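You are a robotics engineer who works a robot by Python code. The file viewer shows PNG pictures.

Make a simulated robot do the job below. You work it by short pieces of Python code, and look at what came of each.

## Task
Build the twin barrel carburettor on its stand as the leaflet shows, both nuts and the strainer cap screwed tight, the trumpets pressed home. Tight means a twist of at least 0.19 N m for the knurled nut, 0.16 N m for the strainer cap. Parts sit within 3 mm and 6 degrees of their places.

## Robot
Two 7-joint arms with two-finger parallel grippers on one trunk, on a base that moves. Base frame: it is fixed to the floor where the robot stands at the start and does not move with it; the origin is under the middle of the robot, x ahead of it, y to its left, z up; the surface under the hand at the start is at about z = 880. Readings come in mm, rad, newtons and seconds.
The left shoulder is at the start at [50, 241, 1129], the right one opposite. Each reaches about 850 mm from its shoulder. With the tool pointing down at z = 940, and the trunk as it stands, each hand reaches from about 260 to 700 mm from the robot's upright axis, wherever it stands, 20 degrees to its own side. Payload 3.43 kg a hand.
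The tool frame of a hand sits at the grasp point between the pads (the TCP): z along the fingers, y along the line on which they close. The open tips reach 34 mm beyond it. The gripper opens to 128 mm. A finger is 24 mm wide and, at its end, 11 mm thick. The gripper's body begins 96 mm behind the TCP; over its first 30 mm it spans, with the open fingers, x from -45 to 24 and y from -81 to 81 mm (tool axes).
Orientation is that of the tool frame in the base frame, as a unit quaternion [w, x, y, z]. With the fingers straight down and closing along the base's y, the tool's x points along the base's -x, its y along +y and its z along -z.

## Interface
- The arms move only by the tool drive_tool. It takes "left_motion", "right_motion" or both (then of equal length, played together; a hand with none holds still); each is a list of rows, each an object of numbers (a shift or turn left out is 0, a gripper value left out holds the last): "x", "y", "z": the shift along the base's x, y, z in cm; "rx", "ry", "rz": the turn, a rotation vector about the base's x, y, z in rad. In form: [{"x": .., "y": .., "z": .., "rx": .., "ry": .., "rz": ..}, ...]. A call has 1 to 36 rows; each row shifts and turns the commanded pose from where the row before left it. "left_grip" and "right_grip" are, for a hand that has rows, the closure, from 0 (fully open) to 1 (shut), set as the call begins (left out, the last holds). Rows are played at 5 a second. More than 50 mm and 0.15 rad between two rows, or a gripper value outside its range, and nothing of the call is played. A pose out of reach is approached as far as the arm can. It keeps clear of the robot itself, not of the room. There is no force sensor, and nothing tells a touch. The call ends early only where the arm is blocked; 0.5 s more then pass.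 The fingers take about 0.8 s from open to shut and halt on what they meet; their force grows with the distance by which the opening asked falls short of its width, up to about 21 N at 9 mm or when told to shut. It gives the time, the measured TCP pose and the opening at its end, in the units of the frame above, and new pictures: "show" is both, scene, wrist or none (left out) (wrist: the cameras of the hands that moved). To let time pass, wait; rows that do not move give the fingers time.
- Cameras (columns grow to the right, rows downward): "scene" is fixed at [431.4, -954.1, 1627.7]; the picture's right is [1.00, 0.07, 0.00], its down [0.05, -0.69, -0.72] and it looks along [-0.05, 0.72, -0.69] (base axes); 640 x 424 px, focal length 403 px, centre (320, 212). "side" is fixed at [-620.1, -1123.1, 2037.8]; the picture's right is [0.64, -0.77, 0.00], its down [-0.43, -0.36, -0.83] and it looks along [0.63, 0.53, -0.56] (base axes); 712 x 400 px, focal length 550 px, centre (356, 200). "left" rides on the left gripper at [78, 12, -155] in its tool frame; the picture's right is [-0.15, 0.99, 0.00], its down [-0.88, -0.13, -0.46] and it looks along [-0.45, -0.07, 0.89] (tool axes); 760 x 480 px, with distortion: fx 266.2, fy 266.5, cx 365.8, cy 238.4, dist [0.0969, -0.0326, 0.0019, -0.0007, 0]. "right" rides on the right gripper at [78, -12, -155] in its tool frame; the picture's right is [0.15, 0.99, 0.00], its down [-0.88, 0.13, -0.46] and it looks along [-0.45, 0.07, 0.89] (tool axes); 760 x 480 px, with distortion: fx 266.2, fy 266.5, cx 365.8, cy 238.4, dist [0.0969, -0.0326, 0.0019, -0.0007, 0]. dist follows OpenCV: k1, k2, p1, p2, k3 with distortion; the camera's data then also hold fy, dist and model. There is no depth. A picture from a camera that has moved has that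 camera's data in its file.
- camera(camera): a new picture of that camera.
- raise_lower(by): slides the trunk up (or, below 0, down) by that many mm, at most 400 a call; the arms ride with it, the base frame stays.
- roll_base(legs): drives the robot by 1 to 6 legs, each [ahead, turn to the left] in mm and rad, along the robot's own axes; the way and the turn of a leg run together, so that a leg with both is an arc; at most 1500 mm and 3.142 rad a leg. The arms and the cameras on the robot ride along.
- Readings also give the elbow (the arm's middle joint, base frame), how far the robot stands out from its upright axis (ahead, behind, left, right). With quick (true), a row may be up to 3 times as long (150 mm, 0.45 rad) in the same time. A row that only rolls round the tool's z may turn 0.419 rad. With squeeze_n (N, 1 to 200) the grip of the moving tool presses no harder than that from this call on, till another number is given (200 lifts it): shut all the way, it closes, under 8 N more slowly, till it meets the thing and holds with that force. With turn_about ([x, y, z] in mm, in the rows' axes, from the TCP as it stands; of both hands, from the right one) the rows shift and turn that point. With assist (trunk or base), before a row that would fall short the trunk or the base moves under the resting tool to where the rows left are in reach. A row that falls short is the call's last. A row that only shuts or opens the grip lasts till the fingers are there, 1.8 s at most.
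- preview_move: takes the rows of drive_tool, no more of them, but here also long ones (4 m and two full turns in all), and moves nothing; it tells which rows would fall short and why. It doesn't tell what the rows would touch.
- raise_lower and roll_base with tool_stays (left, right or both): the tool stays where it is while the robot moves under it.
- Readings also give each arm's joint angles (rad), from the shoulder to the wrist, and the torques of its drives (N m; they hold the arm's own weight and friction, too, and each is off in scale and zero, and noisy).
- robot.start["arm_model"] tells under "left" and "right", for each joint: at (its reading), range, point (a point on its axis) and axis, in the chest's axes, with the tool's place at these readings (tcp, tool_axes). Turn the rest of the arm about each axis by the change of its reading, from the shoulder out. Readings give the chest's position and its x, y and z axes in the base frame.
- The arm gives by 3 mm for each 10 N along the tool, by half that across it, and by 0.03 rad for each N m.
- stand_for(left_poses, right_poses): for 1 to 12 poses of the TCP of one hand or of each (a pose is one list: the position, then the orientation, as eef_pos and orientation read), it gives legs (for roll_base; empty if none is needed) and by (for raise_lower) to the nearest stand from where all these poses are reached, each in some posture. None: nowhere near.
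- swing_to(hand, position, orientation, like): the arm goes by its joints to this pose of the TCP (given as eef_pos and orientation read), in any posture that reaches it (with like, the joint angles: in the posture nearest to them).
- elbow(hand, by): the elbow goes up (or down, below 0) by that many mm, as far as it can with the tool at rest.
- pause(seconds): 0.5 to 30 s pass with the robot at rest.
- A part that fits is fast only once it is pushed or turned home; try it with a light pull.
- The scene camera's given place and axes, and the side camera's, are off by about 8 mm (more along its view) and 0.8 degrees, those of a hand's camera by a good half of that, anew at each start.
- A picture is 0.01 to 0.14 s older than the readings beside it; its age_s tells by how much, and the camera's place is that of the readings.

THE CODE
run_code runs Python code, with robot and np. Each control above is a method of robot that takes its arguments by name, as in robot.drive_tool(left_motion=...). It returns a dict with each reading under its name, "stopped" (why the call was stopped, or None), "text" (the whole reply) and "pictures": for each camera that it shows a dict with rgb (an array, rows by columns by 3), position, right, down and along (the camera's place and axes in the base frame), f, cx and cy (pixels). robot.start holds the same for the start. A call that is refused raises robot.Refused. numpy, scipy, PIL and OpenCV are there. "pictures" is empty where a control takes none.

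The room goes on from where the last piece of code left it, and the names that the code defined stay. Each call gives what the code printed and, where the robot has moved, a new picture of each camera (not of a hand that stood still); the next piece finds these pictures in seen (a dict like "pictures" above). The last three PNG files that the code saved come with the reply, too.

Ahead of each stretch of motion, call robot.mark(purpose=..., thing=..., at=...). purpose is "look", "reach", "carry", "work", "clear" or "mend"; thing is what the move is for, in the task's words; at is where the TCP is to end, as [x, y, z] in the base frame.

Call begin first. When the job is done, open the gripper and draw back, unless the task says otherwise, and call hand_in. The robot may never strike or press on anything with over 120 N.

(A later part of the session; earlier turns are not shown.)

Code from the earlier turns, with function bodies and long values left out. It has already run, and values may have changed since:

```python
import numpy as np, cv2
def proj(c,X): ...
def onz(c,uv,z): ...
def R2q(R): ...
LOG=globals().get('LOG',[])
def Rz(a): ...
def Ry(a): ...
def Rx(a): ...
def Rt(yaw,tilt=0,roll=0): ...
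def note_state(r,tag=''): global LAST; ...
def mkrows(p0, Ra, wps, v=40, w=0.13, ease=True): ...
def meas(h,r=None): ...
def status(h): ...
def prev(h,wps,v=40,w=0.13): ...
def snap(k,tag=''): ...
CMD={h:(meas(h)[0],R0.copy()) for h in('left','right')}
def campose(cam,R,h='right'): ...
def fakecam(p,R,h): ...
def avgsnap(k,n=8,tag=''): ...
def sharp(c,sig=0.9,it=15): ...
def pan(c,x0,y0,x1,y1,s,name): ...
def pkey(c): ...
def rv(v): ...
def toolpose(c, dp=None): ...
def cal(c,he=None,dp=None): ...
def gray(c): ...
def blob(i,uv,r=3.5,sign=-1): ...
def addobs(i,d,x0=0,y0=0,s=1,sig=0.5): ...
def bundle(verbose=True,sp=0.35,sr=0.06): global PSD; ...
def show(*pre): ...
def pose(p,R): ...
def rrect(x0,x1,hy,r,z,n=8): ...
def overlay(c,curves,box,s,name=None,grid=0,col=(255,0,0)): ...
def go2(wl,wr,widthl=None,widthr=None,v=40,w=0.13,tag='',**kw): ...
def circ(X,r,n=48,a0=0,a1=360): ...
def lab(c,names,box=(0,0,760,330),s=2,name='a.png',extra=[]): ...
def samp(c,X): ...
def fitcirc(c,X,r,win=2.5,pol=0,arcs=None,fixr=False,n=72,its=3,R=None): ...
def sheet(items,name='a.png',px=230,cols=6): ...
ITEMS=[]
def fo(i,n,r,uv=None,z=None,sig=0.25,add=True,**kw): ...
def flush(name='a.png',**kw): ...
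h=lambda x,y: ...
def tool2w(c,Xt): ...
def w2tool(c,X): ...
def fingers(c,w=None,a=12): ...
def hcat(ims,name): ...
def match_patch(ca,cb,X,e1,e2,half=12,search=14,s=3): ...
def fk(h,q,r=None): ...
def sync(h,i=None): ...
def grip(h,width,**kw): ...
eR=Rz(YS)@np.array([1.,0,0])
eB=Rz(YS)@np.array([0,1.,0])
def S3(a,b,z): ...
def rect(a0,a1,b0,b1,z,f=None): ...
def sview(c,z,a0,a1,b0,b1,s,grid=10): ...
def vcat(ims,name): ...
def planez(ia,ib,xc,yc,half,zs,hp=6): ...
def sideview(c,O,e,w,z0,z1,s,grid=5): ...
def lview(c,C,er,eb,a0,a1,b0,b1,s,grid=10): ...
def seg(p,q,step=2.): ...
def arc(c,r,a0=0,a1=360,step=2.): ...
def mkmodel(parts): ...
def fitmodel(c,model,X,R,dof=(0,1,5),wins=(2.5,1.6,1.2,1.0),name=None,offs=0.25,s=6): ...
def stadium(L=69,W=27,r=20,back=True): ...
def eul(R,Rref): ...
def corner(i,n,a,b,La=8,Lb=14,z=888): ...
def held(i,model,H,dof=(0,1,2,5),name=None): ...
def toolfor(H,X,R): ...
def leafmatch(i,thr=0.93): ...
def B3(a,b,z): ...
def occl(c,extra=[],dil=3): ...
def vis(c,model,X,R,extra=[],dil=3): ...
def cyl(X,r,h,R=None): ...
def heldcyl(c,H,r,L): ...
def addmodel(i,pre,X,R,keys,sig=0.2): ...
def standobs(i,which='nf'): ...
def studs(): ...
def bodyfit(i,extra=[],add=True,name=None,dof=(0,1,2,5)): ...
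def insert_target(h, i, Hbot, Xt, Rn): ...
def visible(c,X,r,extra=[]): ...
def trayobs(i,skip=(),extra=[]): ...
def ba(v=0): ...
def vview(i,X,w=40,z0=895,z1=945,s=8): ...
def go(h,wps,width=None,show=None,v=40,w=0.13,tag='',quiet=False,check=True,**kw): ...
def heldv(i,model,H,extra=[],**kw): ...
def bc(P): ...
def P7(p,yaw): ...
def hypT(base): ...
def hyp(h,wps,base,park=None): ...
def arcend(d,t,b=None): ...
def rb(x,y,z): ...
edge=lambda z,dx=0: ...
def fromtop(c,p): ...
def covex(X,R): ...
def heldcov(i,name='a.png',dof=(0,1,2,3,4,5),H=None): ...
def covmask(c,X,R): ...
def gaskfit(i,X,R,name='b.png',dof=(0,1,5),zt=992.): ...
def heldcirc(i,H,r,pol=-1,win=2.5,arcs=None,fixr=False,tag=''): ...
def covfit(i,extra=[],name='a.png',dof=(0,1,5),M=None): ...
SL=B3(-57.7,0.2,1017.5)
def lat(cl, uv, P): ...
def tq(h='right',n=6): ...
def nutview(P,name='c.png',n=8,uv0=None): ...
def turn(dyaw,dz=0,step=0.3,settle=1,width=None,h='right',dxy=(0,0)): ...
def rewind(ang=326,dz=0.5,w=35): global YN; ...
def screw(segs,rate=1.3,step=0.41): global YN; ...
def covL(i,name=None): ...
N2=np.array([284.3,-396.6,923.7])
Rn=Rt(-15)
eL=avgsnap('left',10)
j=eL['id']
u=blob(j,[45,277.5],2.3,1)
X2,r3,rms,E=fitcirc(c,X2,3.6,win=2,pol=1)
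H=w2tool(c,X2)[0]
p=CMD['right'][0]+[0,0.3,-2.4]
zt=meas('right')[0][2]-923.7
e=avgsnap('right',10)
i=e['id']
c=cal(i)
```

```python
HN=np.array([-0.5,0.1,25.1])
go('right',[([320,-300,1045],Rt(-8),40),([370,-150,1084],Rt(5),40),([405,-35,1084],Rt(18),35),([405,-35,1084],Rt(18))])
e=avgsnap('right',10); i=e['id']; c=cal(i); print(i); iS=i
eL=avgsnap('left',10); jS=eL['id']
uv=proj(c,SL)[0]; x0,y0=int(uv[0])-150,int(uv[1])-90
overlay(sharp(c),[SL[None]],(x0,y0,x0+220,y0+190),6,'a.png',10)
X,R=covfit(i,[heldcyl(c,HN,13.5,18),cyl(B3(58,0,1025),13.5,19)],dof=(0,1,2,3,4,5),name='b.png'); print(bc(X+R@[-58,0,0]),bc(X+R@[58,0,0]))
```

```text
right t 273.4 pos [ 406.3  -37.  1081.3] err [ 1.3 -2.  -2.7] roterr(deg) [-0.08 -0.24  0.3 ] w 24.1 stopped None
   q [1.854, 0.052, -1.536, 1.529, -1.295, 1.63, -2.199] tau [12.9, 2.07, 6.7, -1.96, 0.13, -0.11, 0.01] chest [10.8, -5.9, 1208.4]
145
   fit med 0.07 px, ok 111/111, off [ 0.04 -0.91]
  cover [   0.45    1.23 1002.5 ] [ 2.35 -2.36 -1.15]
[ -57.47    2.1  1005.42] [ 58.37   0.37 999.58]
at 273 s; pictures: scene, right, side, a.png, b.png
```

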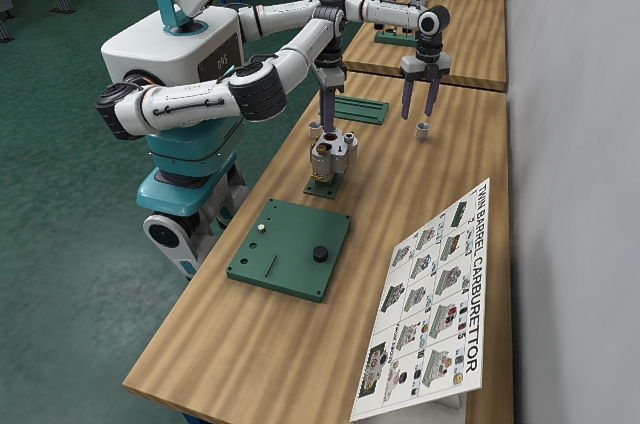

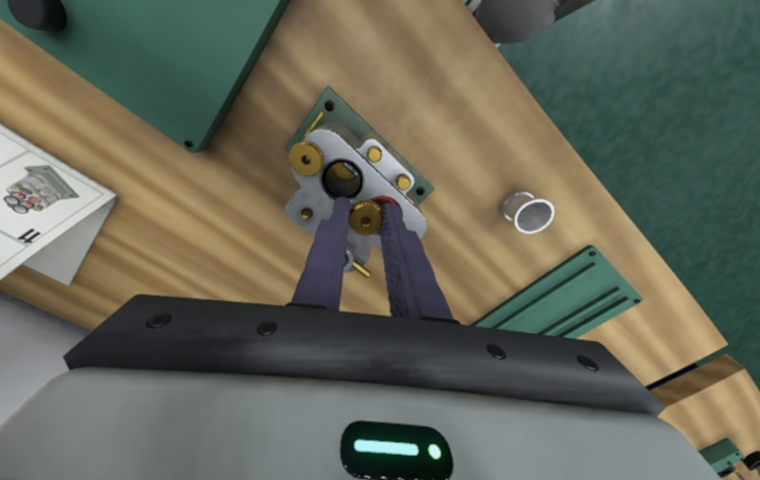

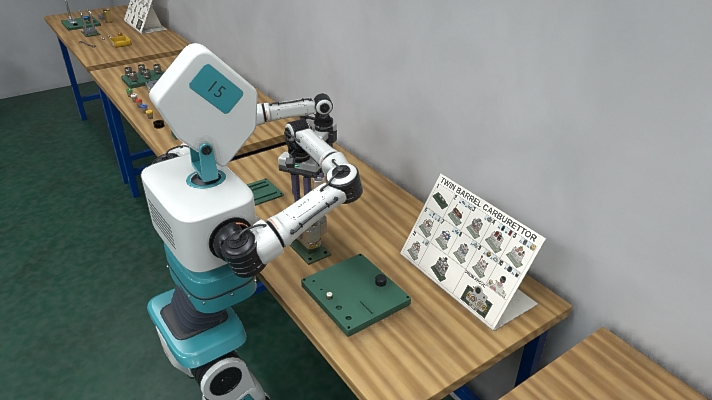

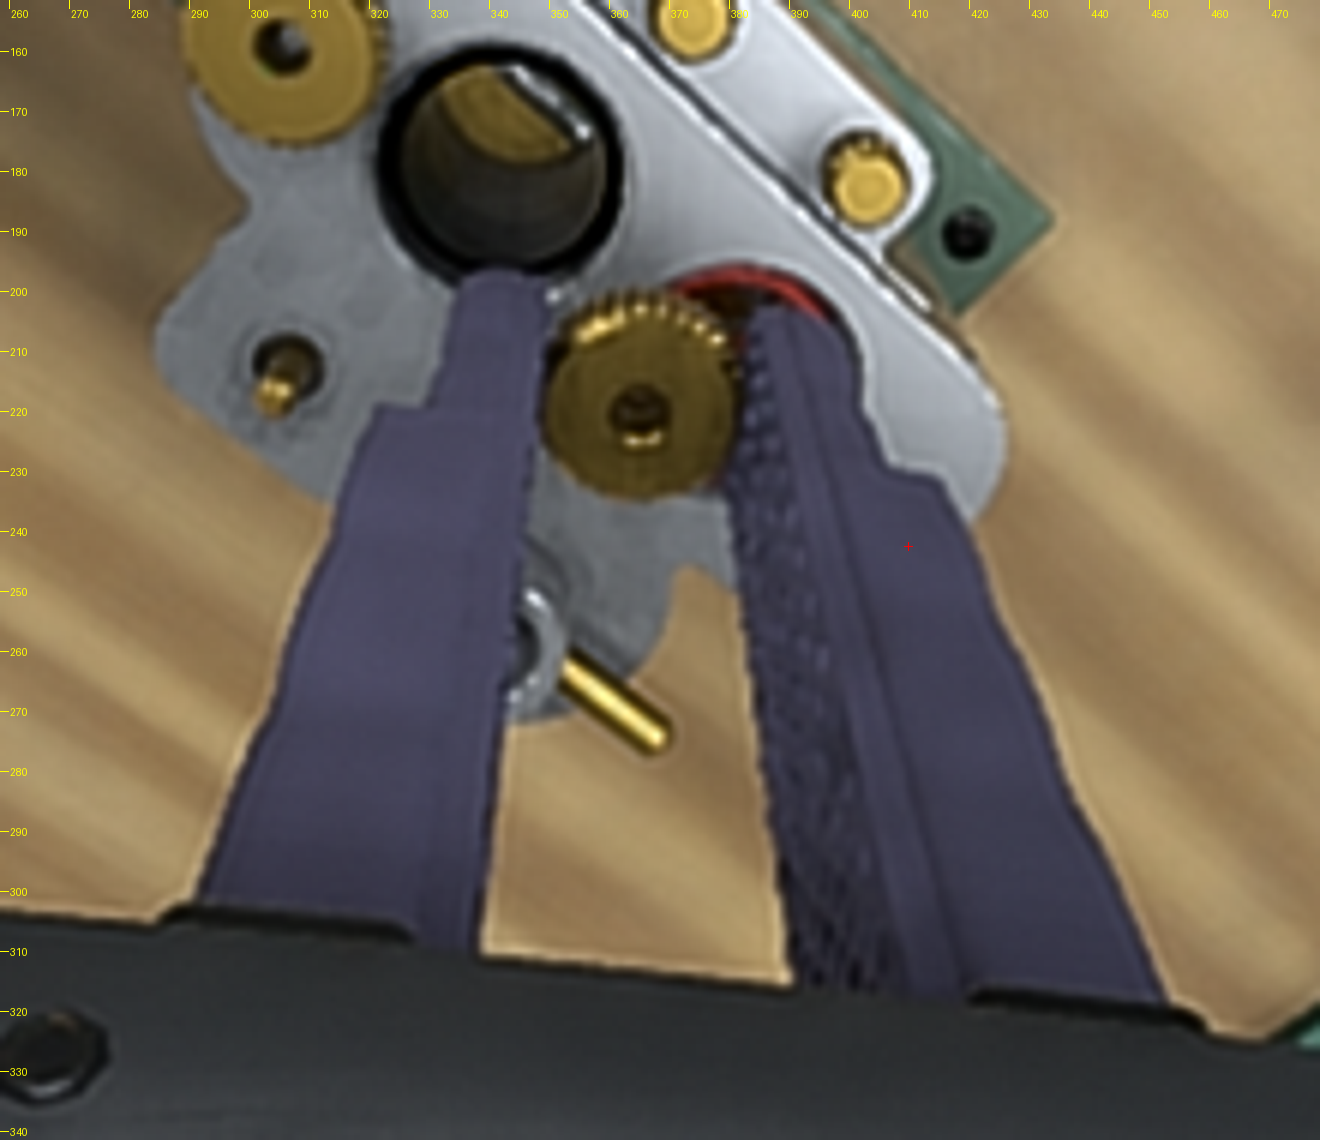

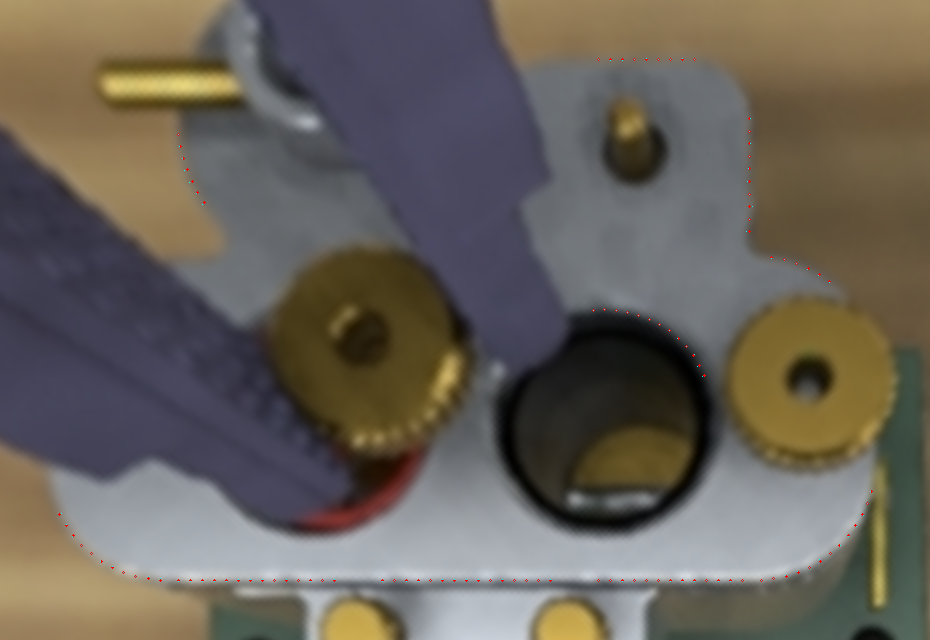

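```python
SL=B3(-57.0,3.0,1017.5); YA=50; YN=YA; Ra=Rt(YA); pa=SL+[0,0,48.5]-Ra@[HN[0],HN[1],0]
go('right',[(pa+[-2,-8,8],Ra,20),(pa,Ra,7),(pa,Ra)],w=0.149)
print(LAST.get("right joints allow a turn about the tool's z of"))
e=avgsnap('right',10); i=e['id']; c=cal(i); print(i)
X,R=covfit(i,[heldcyl(c,HN,13.5,18),cyl(B3(58,0,1025),13.5,19)],dof=(0,1,2,3,4,5),name='b.png'); print(bc(X+R@[-58,0,0]),bc(X+R@[58,0,0]))
pt,Rt_=toolpose(e); print('nut axis',bc(pt+Rt_@[HN[0],HN[1],43.3]))
eL=avgsnap('left',10); j=eL['id']; overlay(sharp(eL),[],(0,245,110,335),10,'c.png',10); print(j)
```

```text
right t 275.0 pos [ 425.5   16.8 1063.5] err [-0.39  0.55 -2.5 ] roterr(deg) [-0.35  0.21  0.16] w 24.1 stopped None
   q [1.791, -0.14, -1.525, 1.306, -1.365, 1.644, -2.789] tau [13.63, 2.22, 6.55, -1.7, 0.07, -0.08, -0.01] chest [11.0, -5.4, 1208.4]
[5.411, -0.175]
147
   fit med 0.13 px, ok 163/163, off [-0.16 -0.56  0.14]
  cover [   0.46   -0.39 1003.82] [ 0.63 -1.93 -1.41]
[ -57.52    0.76 1004.94] [  58.43   -1.55 1002.69]
nut axis [ -57.23    2.18 1020.2 ]
148
at 275 s; pictures: scene, right, side, b.png, c.png
```

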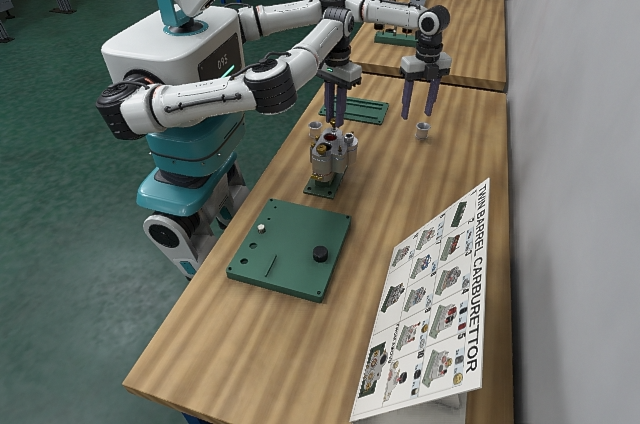

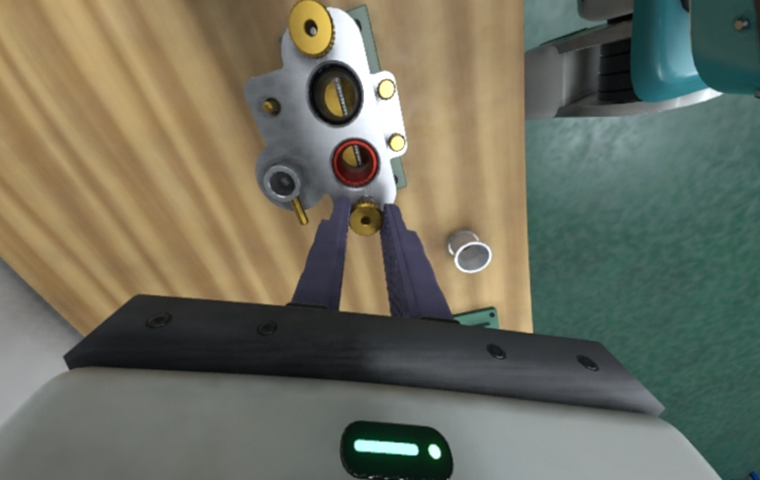

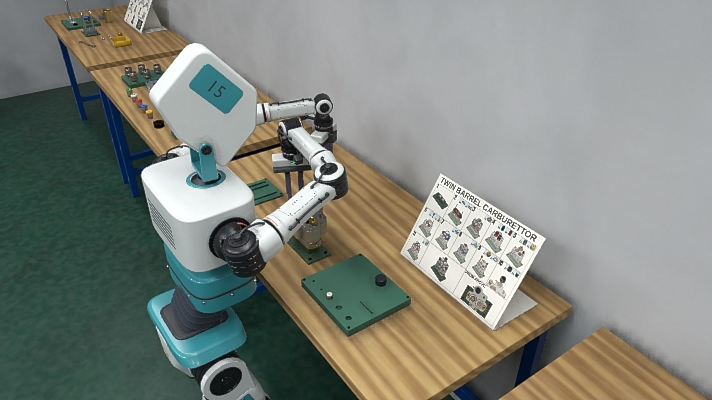

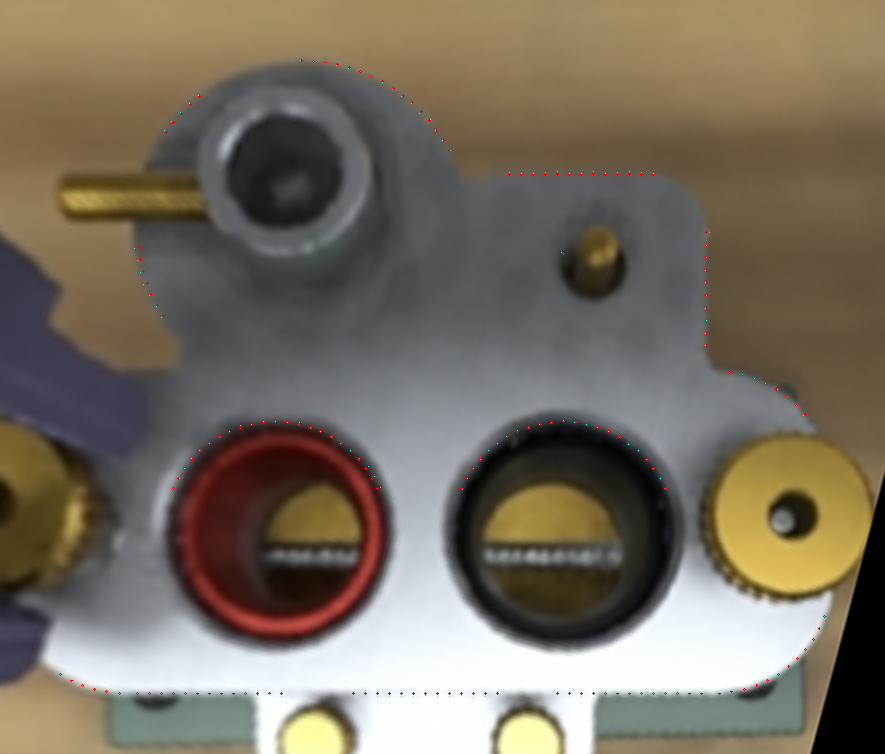

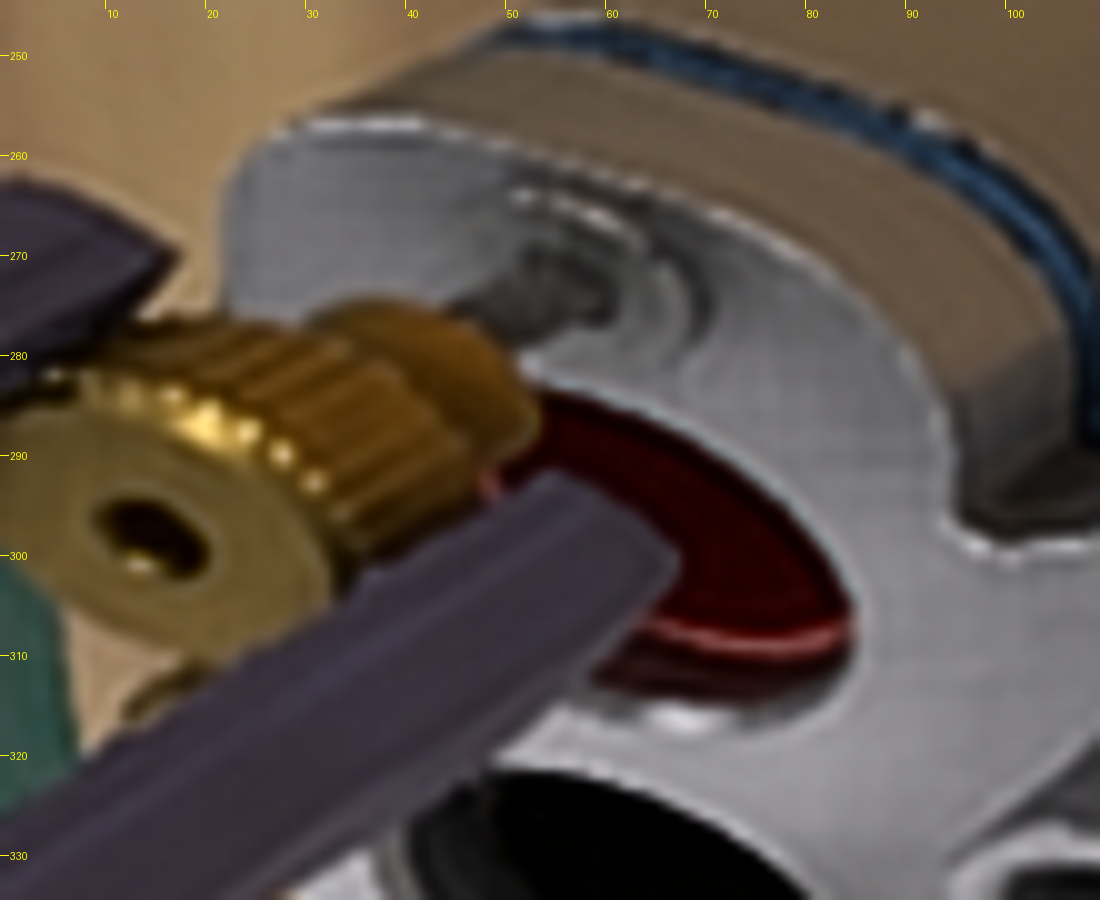

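```python
cl=cal(148); Xn,rn,_,E=fitcirc(cl,onz(cl,[14.7,298.6],1038.5)[0],3.7,win=1.5,pol=1); un=proj(cl,Xn)[0]
print('nut',un,lat(cl,un,SL), lat(cl,blob(148,[14.7,298.6],6.5,-1),SL))
for k in(142,146):
    u=blob(k,[46,278],2.3,1); print(k,u,lat(cal(k),u,SL))
def regshift(a,b,box):
    x0,y0,x1,y1=box; A=gray(LOG[a])[y0:y1,x0:x1]; B=gray(LOG[b])[y0:y1,x0:x1]; A=(A-A.mean())/A.std(); B=(B-B.mean())/B.std()
    W=np.eye(2,3,dtype=np.float32); _,W=cv2.findTransformECC(A,B,W,cv2.MOTION_TRANSLATION,(3,100,1e-6),None,1); return W[:,2]
for k in(115,136,139,142,146): print(k,regshift(148,k,(115,170,215,215)))
```

```text
nut [ 14.81 298.36] (0.57, 1040.35, array([ 0.6, -0.8])) (0.42, 1040.07, array([ 0.6, -0.8]))
142 [ 46.26 278.41] (0.4, 1015.32, array([ 0.59, -0.8 ]))
146 [ 45.67 276.65] (-1.46, 1016.71, array([ 0.59, -0.81]))
115 [-0.37 -0.1 ]
136 [-0.39  0.01]
139 [-0.2 -0.2]
142 [-0.26 -0.09]
146 [ 0.02 -0.38]
at 275 s; pictures: none, as the robot has not moved
```

```python
Pn=np.array(SL)+np.r_[0.5*np.array([.6,-.8]),0]
ln=np.array([[Pn[0],Pn[1],z] for z in(1000,1045)])
cv=[ln,ln+np.r_[2.9*np.array([.6,-.8]),0],ln-np.r_[2.9*np.array([.6,-.8]),0]]
hcat([overlay(sharp(cal(k)),cv,(36,258,76,290),12) for k in(139,142,146,148)],'a.png')
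```

```text
at 275 s; pictures: a.png
```

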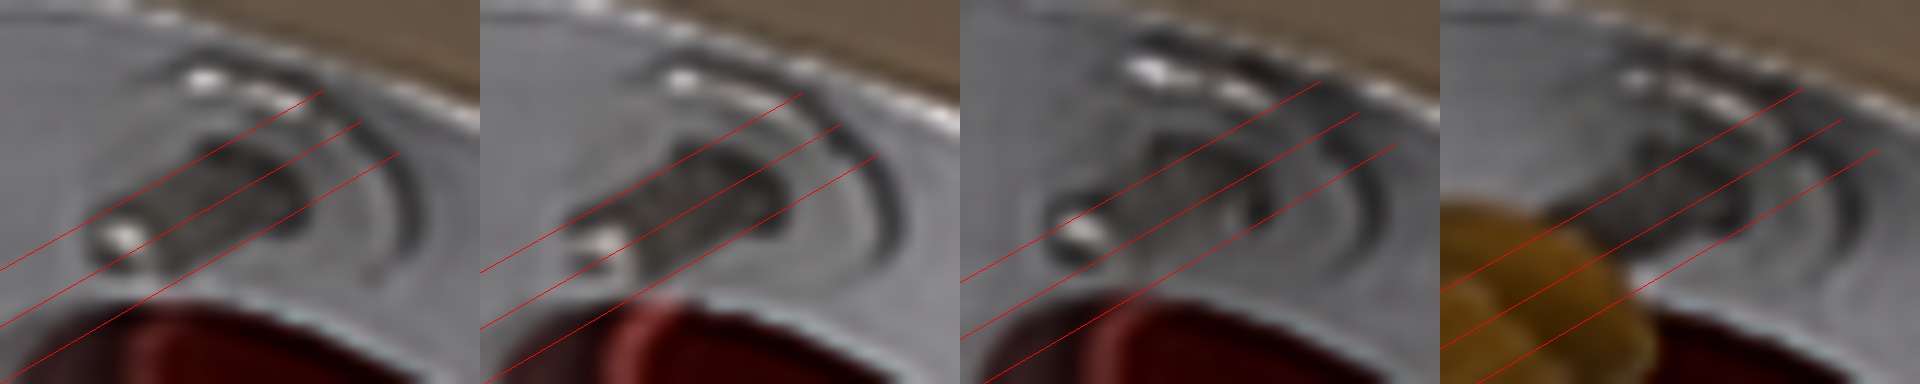

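```python
p=CMD['right'][0]-0.25*eR-1.25*eB
go('right',[(p+[0,0,-1.5],None,3),(p+[0,0,-8.5],None,2),(p+[0,0,-8.5],None)])
j=nutview(SL+[0,0,5]); cl=cal(j)
pt,Rt_=meas('right'); un=blob(j,proj(cl,pt+Rt_@HN)[0],6.5,-1); print(j,'nut hole',un,lat(cl,un,SL))
```

```text
right t 276.3 pos [ 425.3   17.2 1054.8] err [ 0.55  0.39 -2.7 ] roterr(deg) [ 0.1  -0.21  0.16] w 24.1 stopped None
   q [1.775, -0.131, -1.536, 1.328, -1.379, 1.623, -2.777] tau [12.56, 2.08, 5.43, -1.7, 0.29, 0.85, 0.0] chest [10.8, -4.6, 1208.7]
149 nut hole [ 26.12 290.31] (-1.18, 1031.34, array([ 0.59, -0.8 ]))
at 276 s; pictures: scene, right, side, c.png
```

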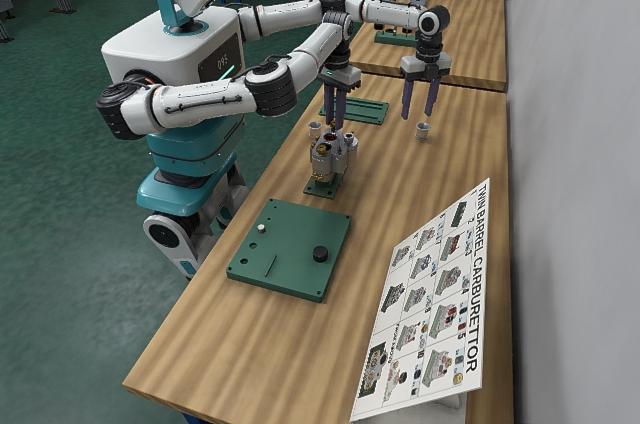

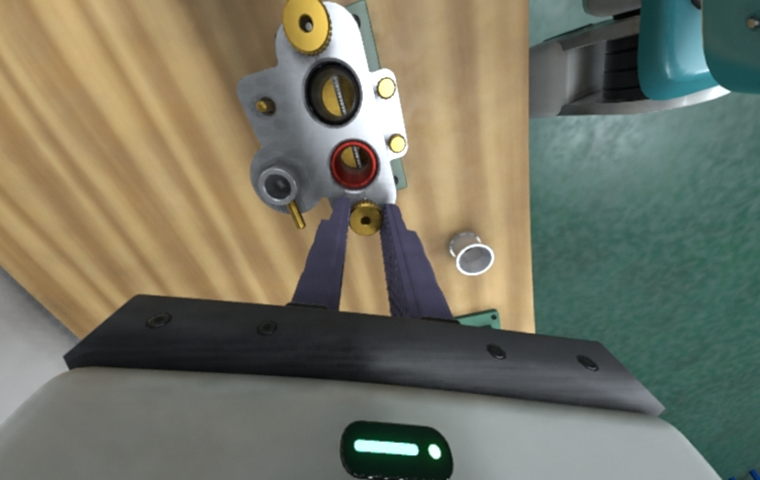

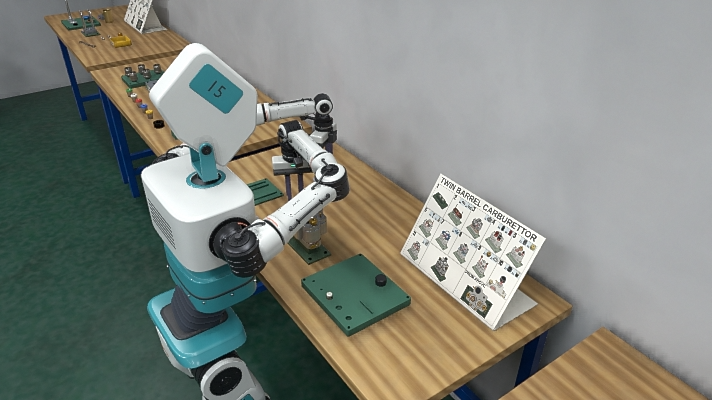

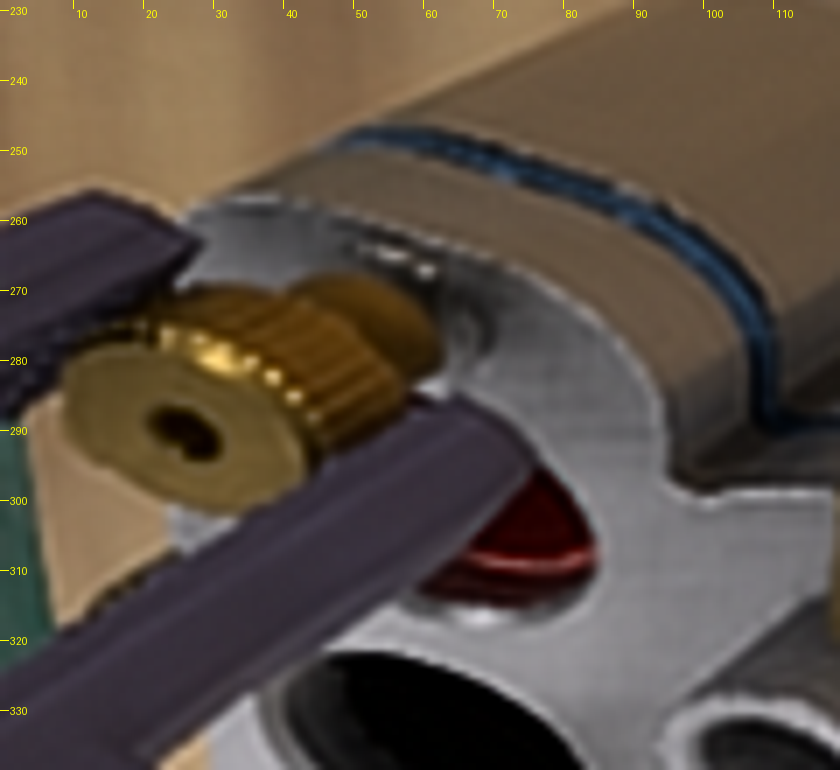

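```python
robot.mark(purpose='work',thing='knurled nut',at=[float(SL[0]),float(SL[1]),1044.])
p=CMD['right'][0]; YN=YA-70
go('right',[(p+[0.2,0.4,-3.5],Rt(YN))],w=0.149)
turn(-110,-0.8,step=0.33,settle=0); YN-=110
j=nutview(SL+[0,0,5],'b.png'); cl=cal(j); un=blob(j,un+[2,-1],6.5,-1); print(j,'nut hole',un,lat(cl,un,SL))
print(screw([142],rate=1.2),YN)
j=nutview(SL+[0,0,5]); cl=cal(j); un2=blob(j,un,6.5,-1); print(j,'nut hole',un2,lat(cl,un2,SL))
```

```text
right t 278.5 pos [ 425.1   18.3 1053.9] err [ 0.15  1.09 -0.1 ] roterr(deg) [ 0.34 -0.06  0.3 ] w 24.1 stopped None
   q [1.834, -0.129, -1.613, 1.33, -1.299, 1.553, -1.578] tau [12.08, 3.68, 3.76, -2.09, -0.08, 0.8, 0.02] chest [11.1, -4.2, 1208.5]
right t 280.0 pos [ 425.1   18.4 1053.5] err [0.15 1.19 0.3 ] roterr(deg) [ 0.35 -0.47  0.31] w 24.1 stopped None
   q [1.974, -0.145, -1.772, 1.337, -1.124, 1.419, 0.3] tau [11.42, 2.97, 3.82, -2.08, 0.48, 0.72, 0.03] chest [10.1, -2.7, 1207.5]
150 nut hole [ 29.52 288.08] (-1.34, 1029.14, array([ 0.59, -0.8 ]))
right t 281.8 pos [ 425.2   19.3 1052.6] err [ 0.25  2.09 -0.13] roterr(deg) [ 0.24 -0.09  0.38] w 24.1 stopped None
   q [2.203, -0.229, -2.051, 1.33, -0.766, 1.218, 2.621] tau [11.06, 4.73, 2.2, -3.86, -0.3, 0.24, 0.03] chest [10.3, -4.5, 1208.5]
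False -272
151 nut hole [ 14.05 281.97] (-10.06, 1032.54, array([ 0.57, -0.82]))
at 282 s; pictures: scene, right, side, b.png, c.png
```

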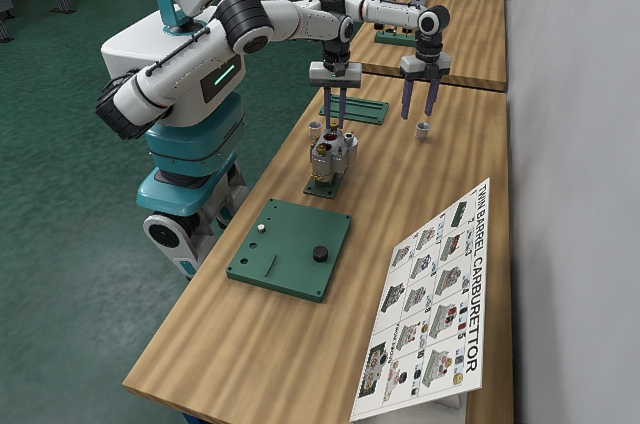

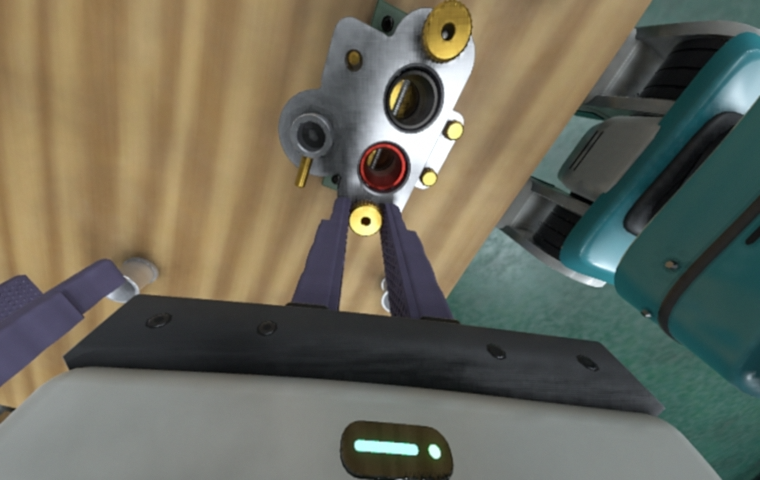

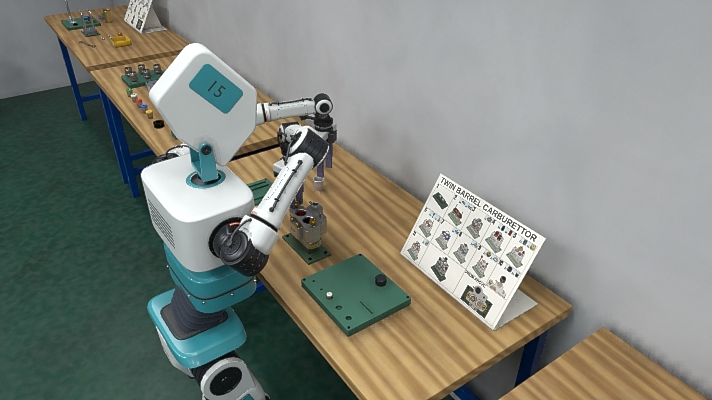

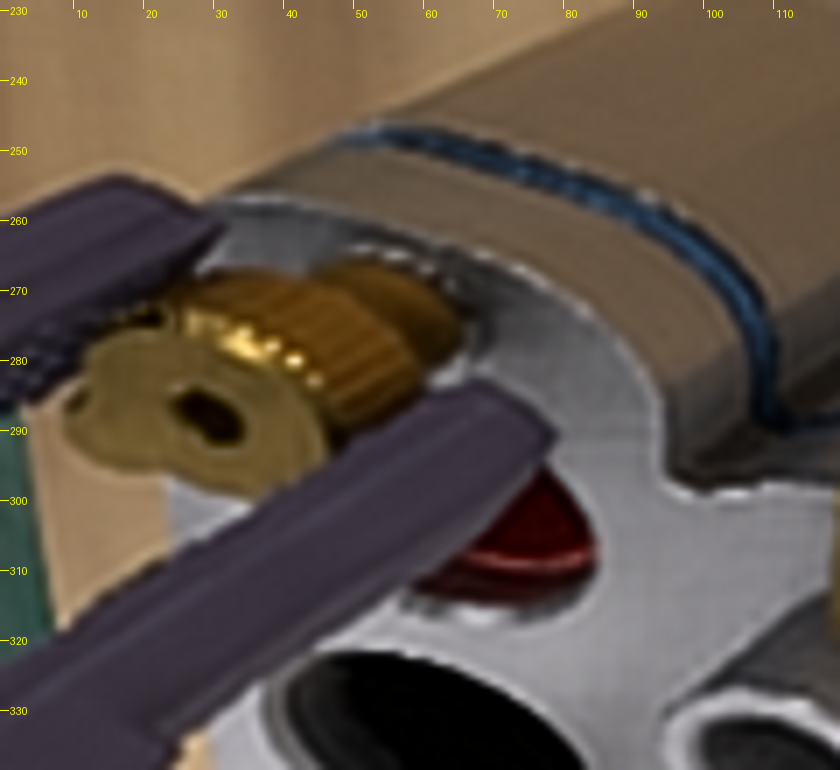

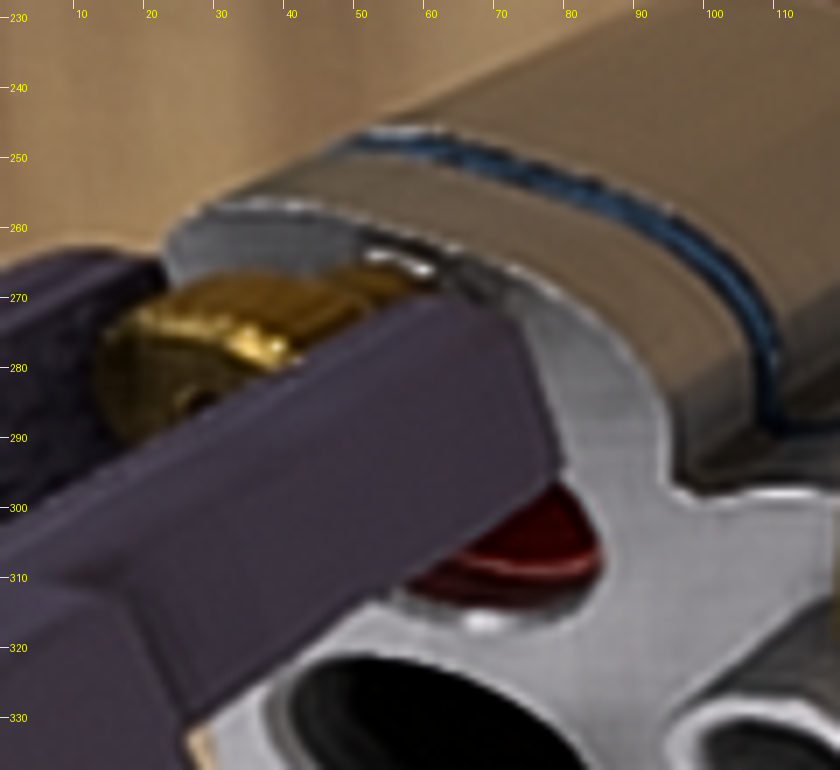

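```python
rewind(322,dz=-2.0)
j=nutview(SL+[0,0,5],'b.png'); cl=cal(j); un=blob(j,un+[1,-0.5],6.5,-1); zt=lat(cl,un,SL); print(j,'nut hole',un,zt)
e=avgsnap('right',6); i=e['id']; c=cal(i)
X,R=covfit(i,[cyl(B3(-57.3,2,1029),13.5,19),cyl(B3(58,0,1025),13.5,19)],dof=(0,1,2,3,4,5),name=None); print(bc(X+R@[-58,0,0]),bc(X+R@[58,0,0]))
X2,r3,rms,E=fitcirc(c,[SL[0],SL[1],1026.7],3.5,win=2.5,pol=1); print(X2,bc(X2),r3,w2tool(c,X2),w2tool(c,X+R@[-58,0,0]))
```

```text
right t 283.1 pos [ 425.6   16.5 1050.4] err [ 0.65 -0.71 -2.33] roterr(deg) [-0.16 -0.16  0.22] w 35.2 stopped None
   q [2.203, -0.236, -2.056, 1.328, -0.77, 1.22, 2.625] tau [12.05, 5.74, 3.92, -4.52, 0.06, -0.13, -0.03] chest [10.6, -4.6, 1208.5]
right t 286.3 pos [ 424.2   16.3 1048.2] err [-0.75 -0.91 -2.53] roterr(deg) [0.16 0.2  0.31] w 35.2 stopped None
   q [1.747, -0.127, -1.527, 1.333, -1.401, 1.63, -2.78] tau [12.79, 1.08, 6.1, -1.45, 0.05, -0.08, 0.04] chest [10.5, -4.6, 1208.8]
152 nut hole [ 30.11 287.22] (-1.46, 1028.5, array([ 0.59, -0.8 ]))
   fit med 0.14 px, ok 151/151, off [-0.2  -0.41  0.11]
  cover [  -0.12   -1.1  1003.3 ] [ 0.23 -2.32 -1.01]
[ -58.11   -0.34 1004.14] [  57.87   -1.85 1002.47]
[ 424.89   19.39 1026.7 ] [ -59.3     0.86 1026.7 ] 3.586340701729251 [[-2.79  1.04 21.53]] [[-1.18  1.2  44.09]]
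at 286 s; pictures: scene, right, side, b.png
```

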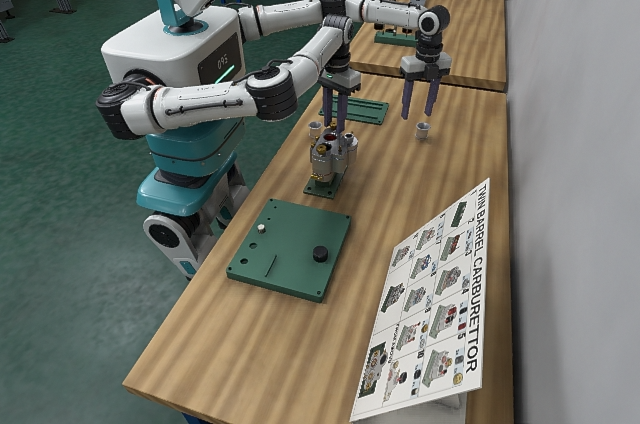

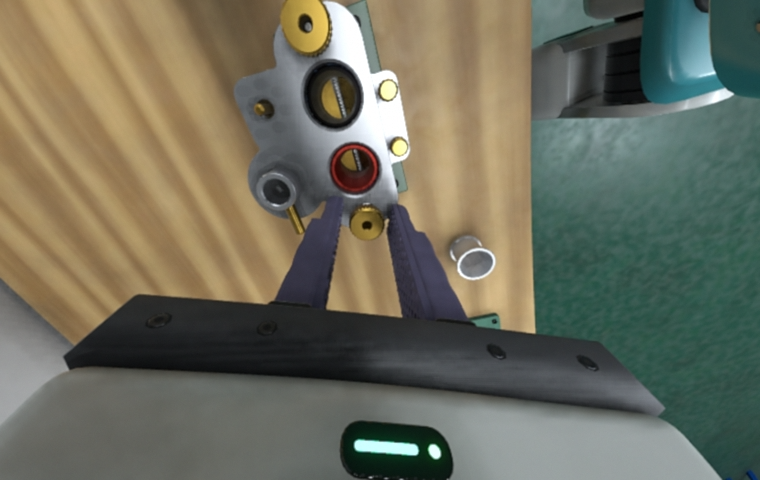

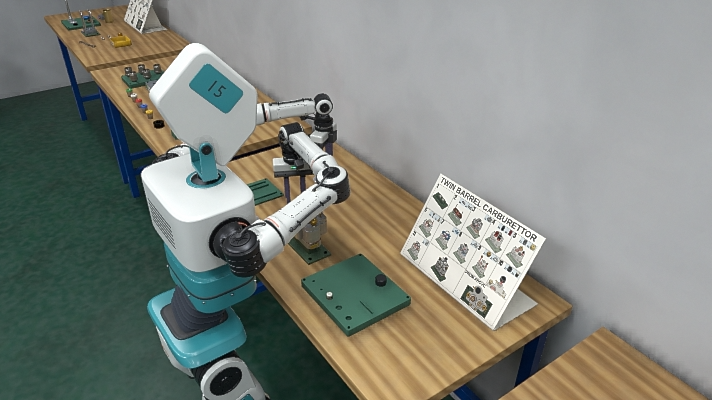

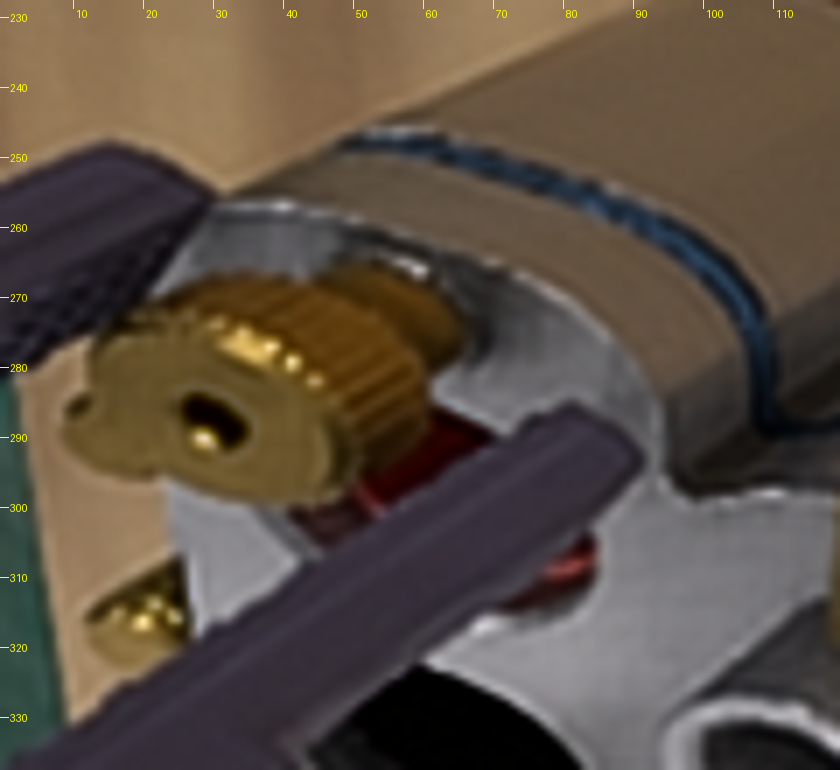

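```python
p=CMD['right'][0]+[0.35,1.5,0]
go('right',[(p,None)]*4,width=0)
print(screw([180,142],rate=1.3),YN)
eL=avgsnap('left',8); j=eL['id']; overlay(sharp(eL),[],(0,215,200,410),5,'b.png',10); print(j)
```

```text
right t 287.2 pos [ 425.2   18.  1047.7] err [-0.1  -0.71 -3.03] roterr(deg) [0.16 0.2  0.31] w 24.1 stopped None
   q [1.749, -0.134, -1.529, 1.326, -1.401, 1.628, -2.78] tau [13.08, 2.32, 6.09, -1.75, 0.0, -0.14, 0.0] chest [10.4, -4.6, 1208.8]
right t 289.3 pos [ 425.3   18.3 1047.2] err [ 0.   -0.41 -2.88] roterr(deg) [ 0.2  -0.16  0.16] w 24.1 stopped None
   q [1.923, -0.143, -1.735, 1.333, -1.18, 1.45, 0.319] tau [13.3, 3.46, 4.97, -2.75, 0.01, 0.48, 0.03] chest [9.9, -3.9, 1209.3]
right t 291.3 pos [ 425.    17.7 1046.7] err [-0.3  -1.01 -2.86] roterr(deg) [-0.16  0.    0.06] w 24.2 stopped None
   q [2.18, -0.232, -2.042, 1.328, -0.796, 1.225, 2.641] tau [11.84, 4.66, 4.04, -4.39, 0.3, 0.0, -0.1] chest [9.9, -4.2, 1209.3]
False -272
154
at 291 s; pictures: scene, right, side, b.png
```

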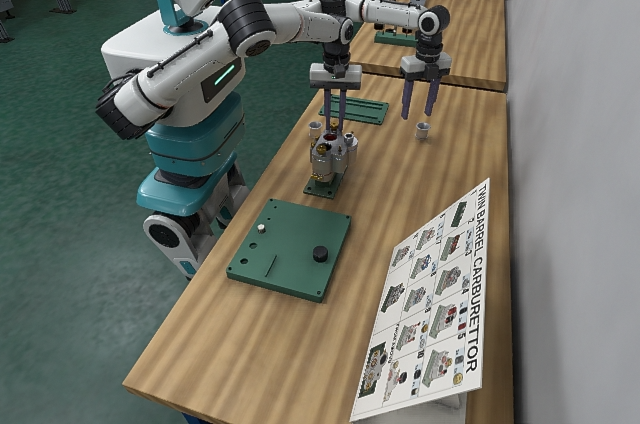

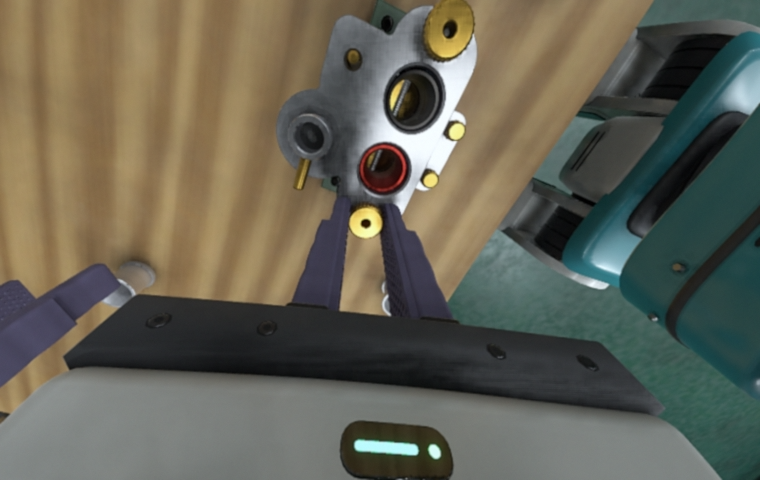

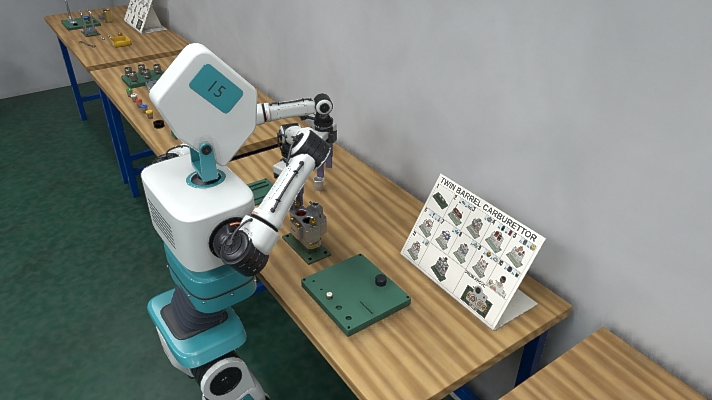

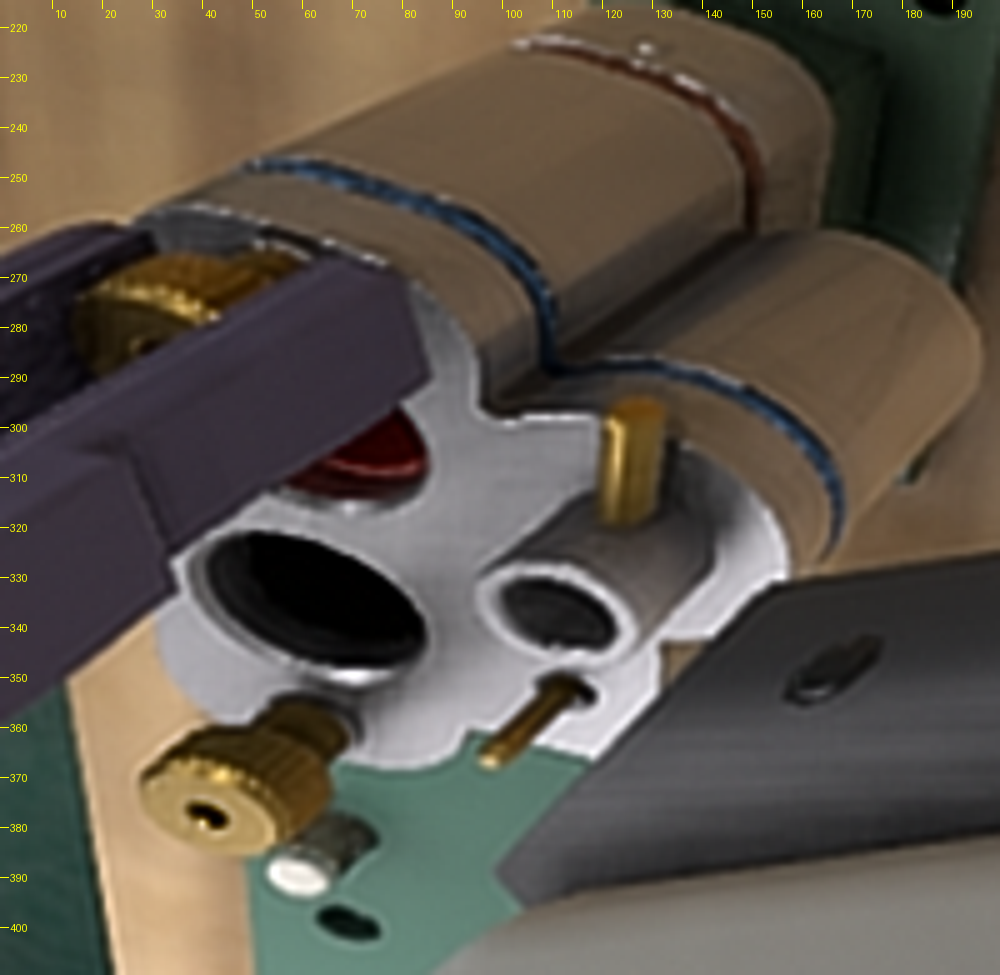

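```python
for k in range(2):
    rewind(322,dz=0.2)
    j=nutview(SL+[0,0,5],'a.png'); cl=cal(j); un=blob(j,un+[1,-0.5],6.5,-1); print(j,'nut hole',un,lat(cl,un,SL))
    grip('right',0)
    t=screw([180,142],rate=1.3); print(t,YN)
    if t: break
eL=avgsnap('left',8); j=eL['id']; overlay(sharp(eL),[],(0,215,200,410),5,'b.png',10); print(j)
```

```text
right t 292.0 pos [ 424.9   17.7 1046.6] err [-0.4  -1.01 -2.96] roterr(deg) [-0.16  0.    0.06] w 34.9 stopped None
   q [2.18, -0.232, -2.042, 1.328, -0.796, 1.225, 2.642] tau [11.77, 5.38, 4.3, -4.73, 0.08, -0.03, -0.06] chest [9.8, -4.2, 1209.3]
right t 295.5 pos [ 425.5   19.3 1045.7] err [ 0.2   0.59 -4.06] roterr(deg) [-0.25  0.26  0.31] w 34.9 stopped None
   q [1.747, -0.143, -1.529, 1.316, -1.403, 1.635, -2.78] tau [13.5, 1.68, 5.98, -1.75, 0.16, 0.04, -0.08] chest [10.8, -3.8, 1208.5]
155 nut hole [ 31.48 286.57] (-1.96, 1027.44, array([ 0.59, -0.8 ]))
right t 296.2 pos [ 425.7   19.2 1045.7] err [ 0.4   0.49 -4.06] roterr(deg) [-0.3   0.37  0.16] w 23.2 stopped None
   q [1.749, -0.143, -1.529, 1.316, -1.403, 1.635, -2.78] tau [12.89, 1.62, 6.37, -1.31, 0.34, -0.13, -0.09] chest [10.9, -3.8, 1208.5]
right t 298.3 pos [ 424.3   18.3 1046.2] err [-1.   -0.41 -2.91] roterr(deg) [0.06 0.15 0.16] w 23.2 stopped None
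   q [1.922, -0.147, -1.737, 1.328, -1.176, 1.456, 0.318] tau [12.91, 3.17, 5.81, -2.56, 0.28, -0.21, -0.02] chest [10.5, -4.5, 1208.3]
right t 300.1 pos [ 426.2   18.  1046.3] err [ 0.9  -0.71 -2.3 ] roterr(deg) [-0.08 -0.08  0.06] w 23.2 stopped None
   q [2.169, -0.225, -2.026, 1.332, -0.819, 1.23, 2.656] tau [12.35, 5.46, 3.09, -4.48, -0.15, 0.62, 0.04] chest [10.5, -4.3, 1208.2]
False -272
right t 301.2 pos [ 426.4   17.5 1045.9] err [ 1.1  -1.21 -2.7 ] roterr(deg) [-0.08 -0.08  0.06] w 34.8 stopped None
   q [2.168, -0.225, -2.026, 1.332, -0.819, 1.23, 2.656] tau [11.82, 4.74, 4.4, -4.93, 0.11, -0.01, -0.04] chest [10.5, -4.3, 1208.2]
right t 304.5 pos [ 426.6   19.6 1046.1] err [ 1.3   0.89 -2.7 ] roterr(deg) [0.21 0.1  0.05] w 34.8 stopped None
   q [1.738, -0.136, -1.531, 1.328, -1.412, 1.625, -2.775] tau [13.07, 1.16, 6.0, -1.6, 0.12, -0.06, -0.07] chest [11.1, -3.9, 1209.7]
156 nut hole [ 32.2  285.47] (-2.34, 1026.51, array([ 0.59, -0.81]))
right t 305.2 pos [ 426.6   19.7 1046. ] err [ 1.3   0.99 -2.8 ] roterr(deg) [0.21 0.1  0.16] w 24.1 stopped None
   q [1.738, -0.136, -1.531, 1.328, -1.412, 1.625, -2.777] tau [13.09, 2.1, 6.31, -1.54, 0.06, -0.01, -0.04] chest [11.1, -3.8, 1209.7]
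right t 307.4 pos [ 425.7   17.9 1044.6] err [ 0.4  -0.81 -3.55] roterr(deg) [-0.1  -0.05  0.05] w 24.1 stopped None
   q [1.92, -0.147, -1.735, 1.332, -1.183, 1.456, 0.321] tau [11.71, 2.92, 5.29, -2.59, 0.1, -0.13, 0.07] chest [10.7, -3.8, 1207.8]
right t 309.2 pos [ 426.    18.5 1044.1] err [ 0.7  -0.21 -3.54] roterr(deg) [ 0.16 -0.    0.06] w 24.1 stopped None
   q [2.154, -0.22, -2.014, 1.328, -0.833, 1.239, 2.658] tau [12.72, 4.78, 4.21, -4.32, 0.0, 0.19, 0.03] chest [10.9, -3.7, 1207.8]
False -272
157
at 309 s; pictures: scene, right, side, a.png, b.png
```

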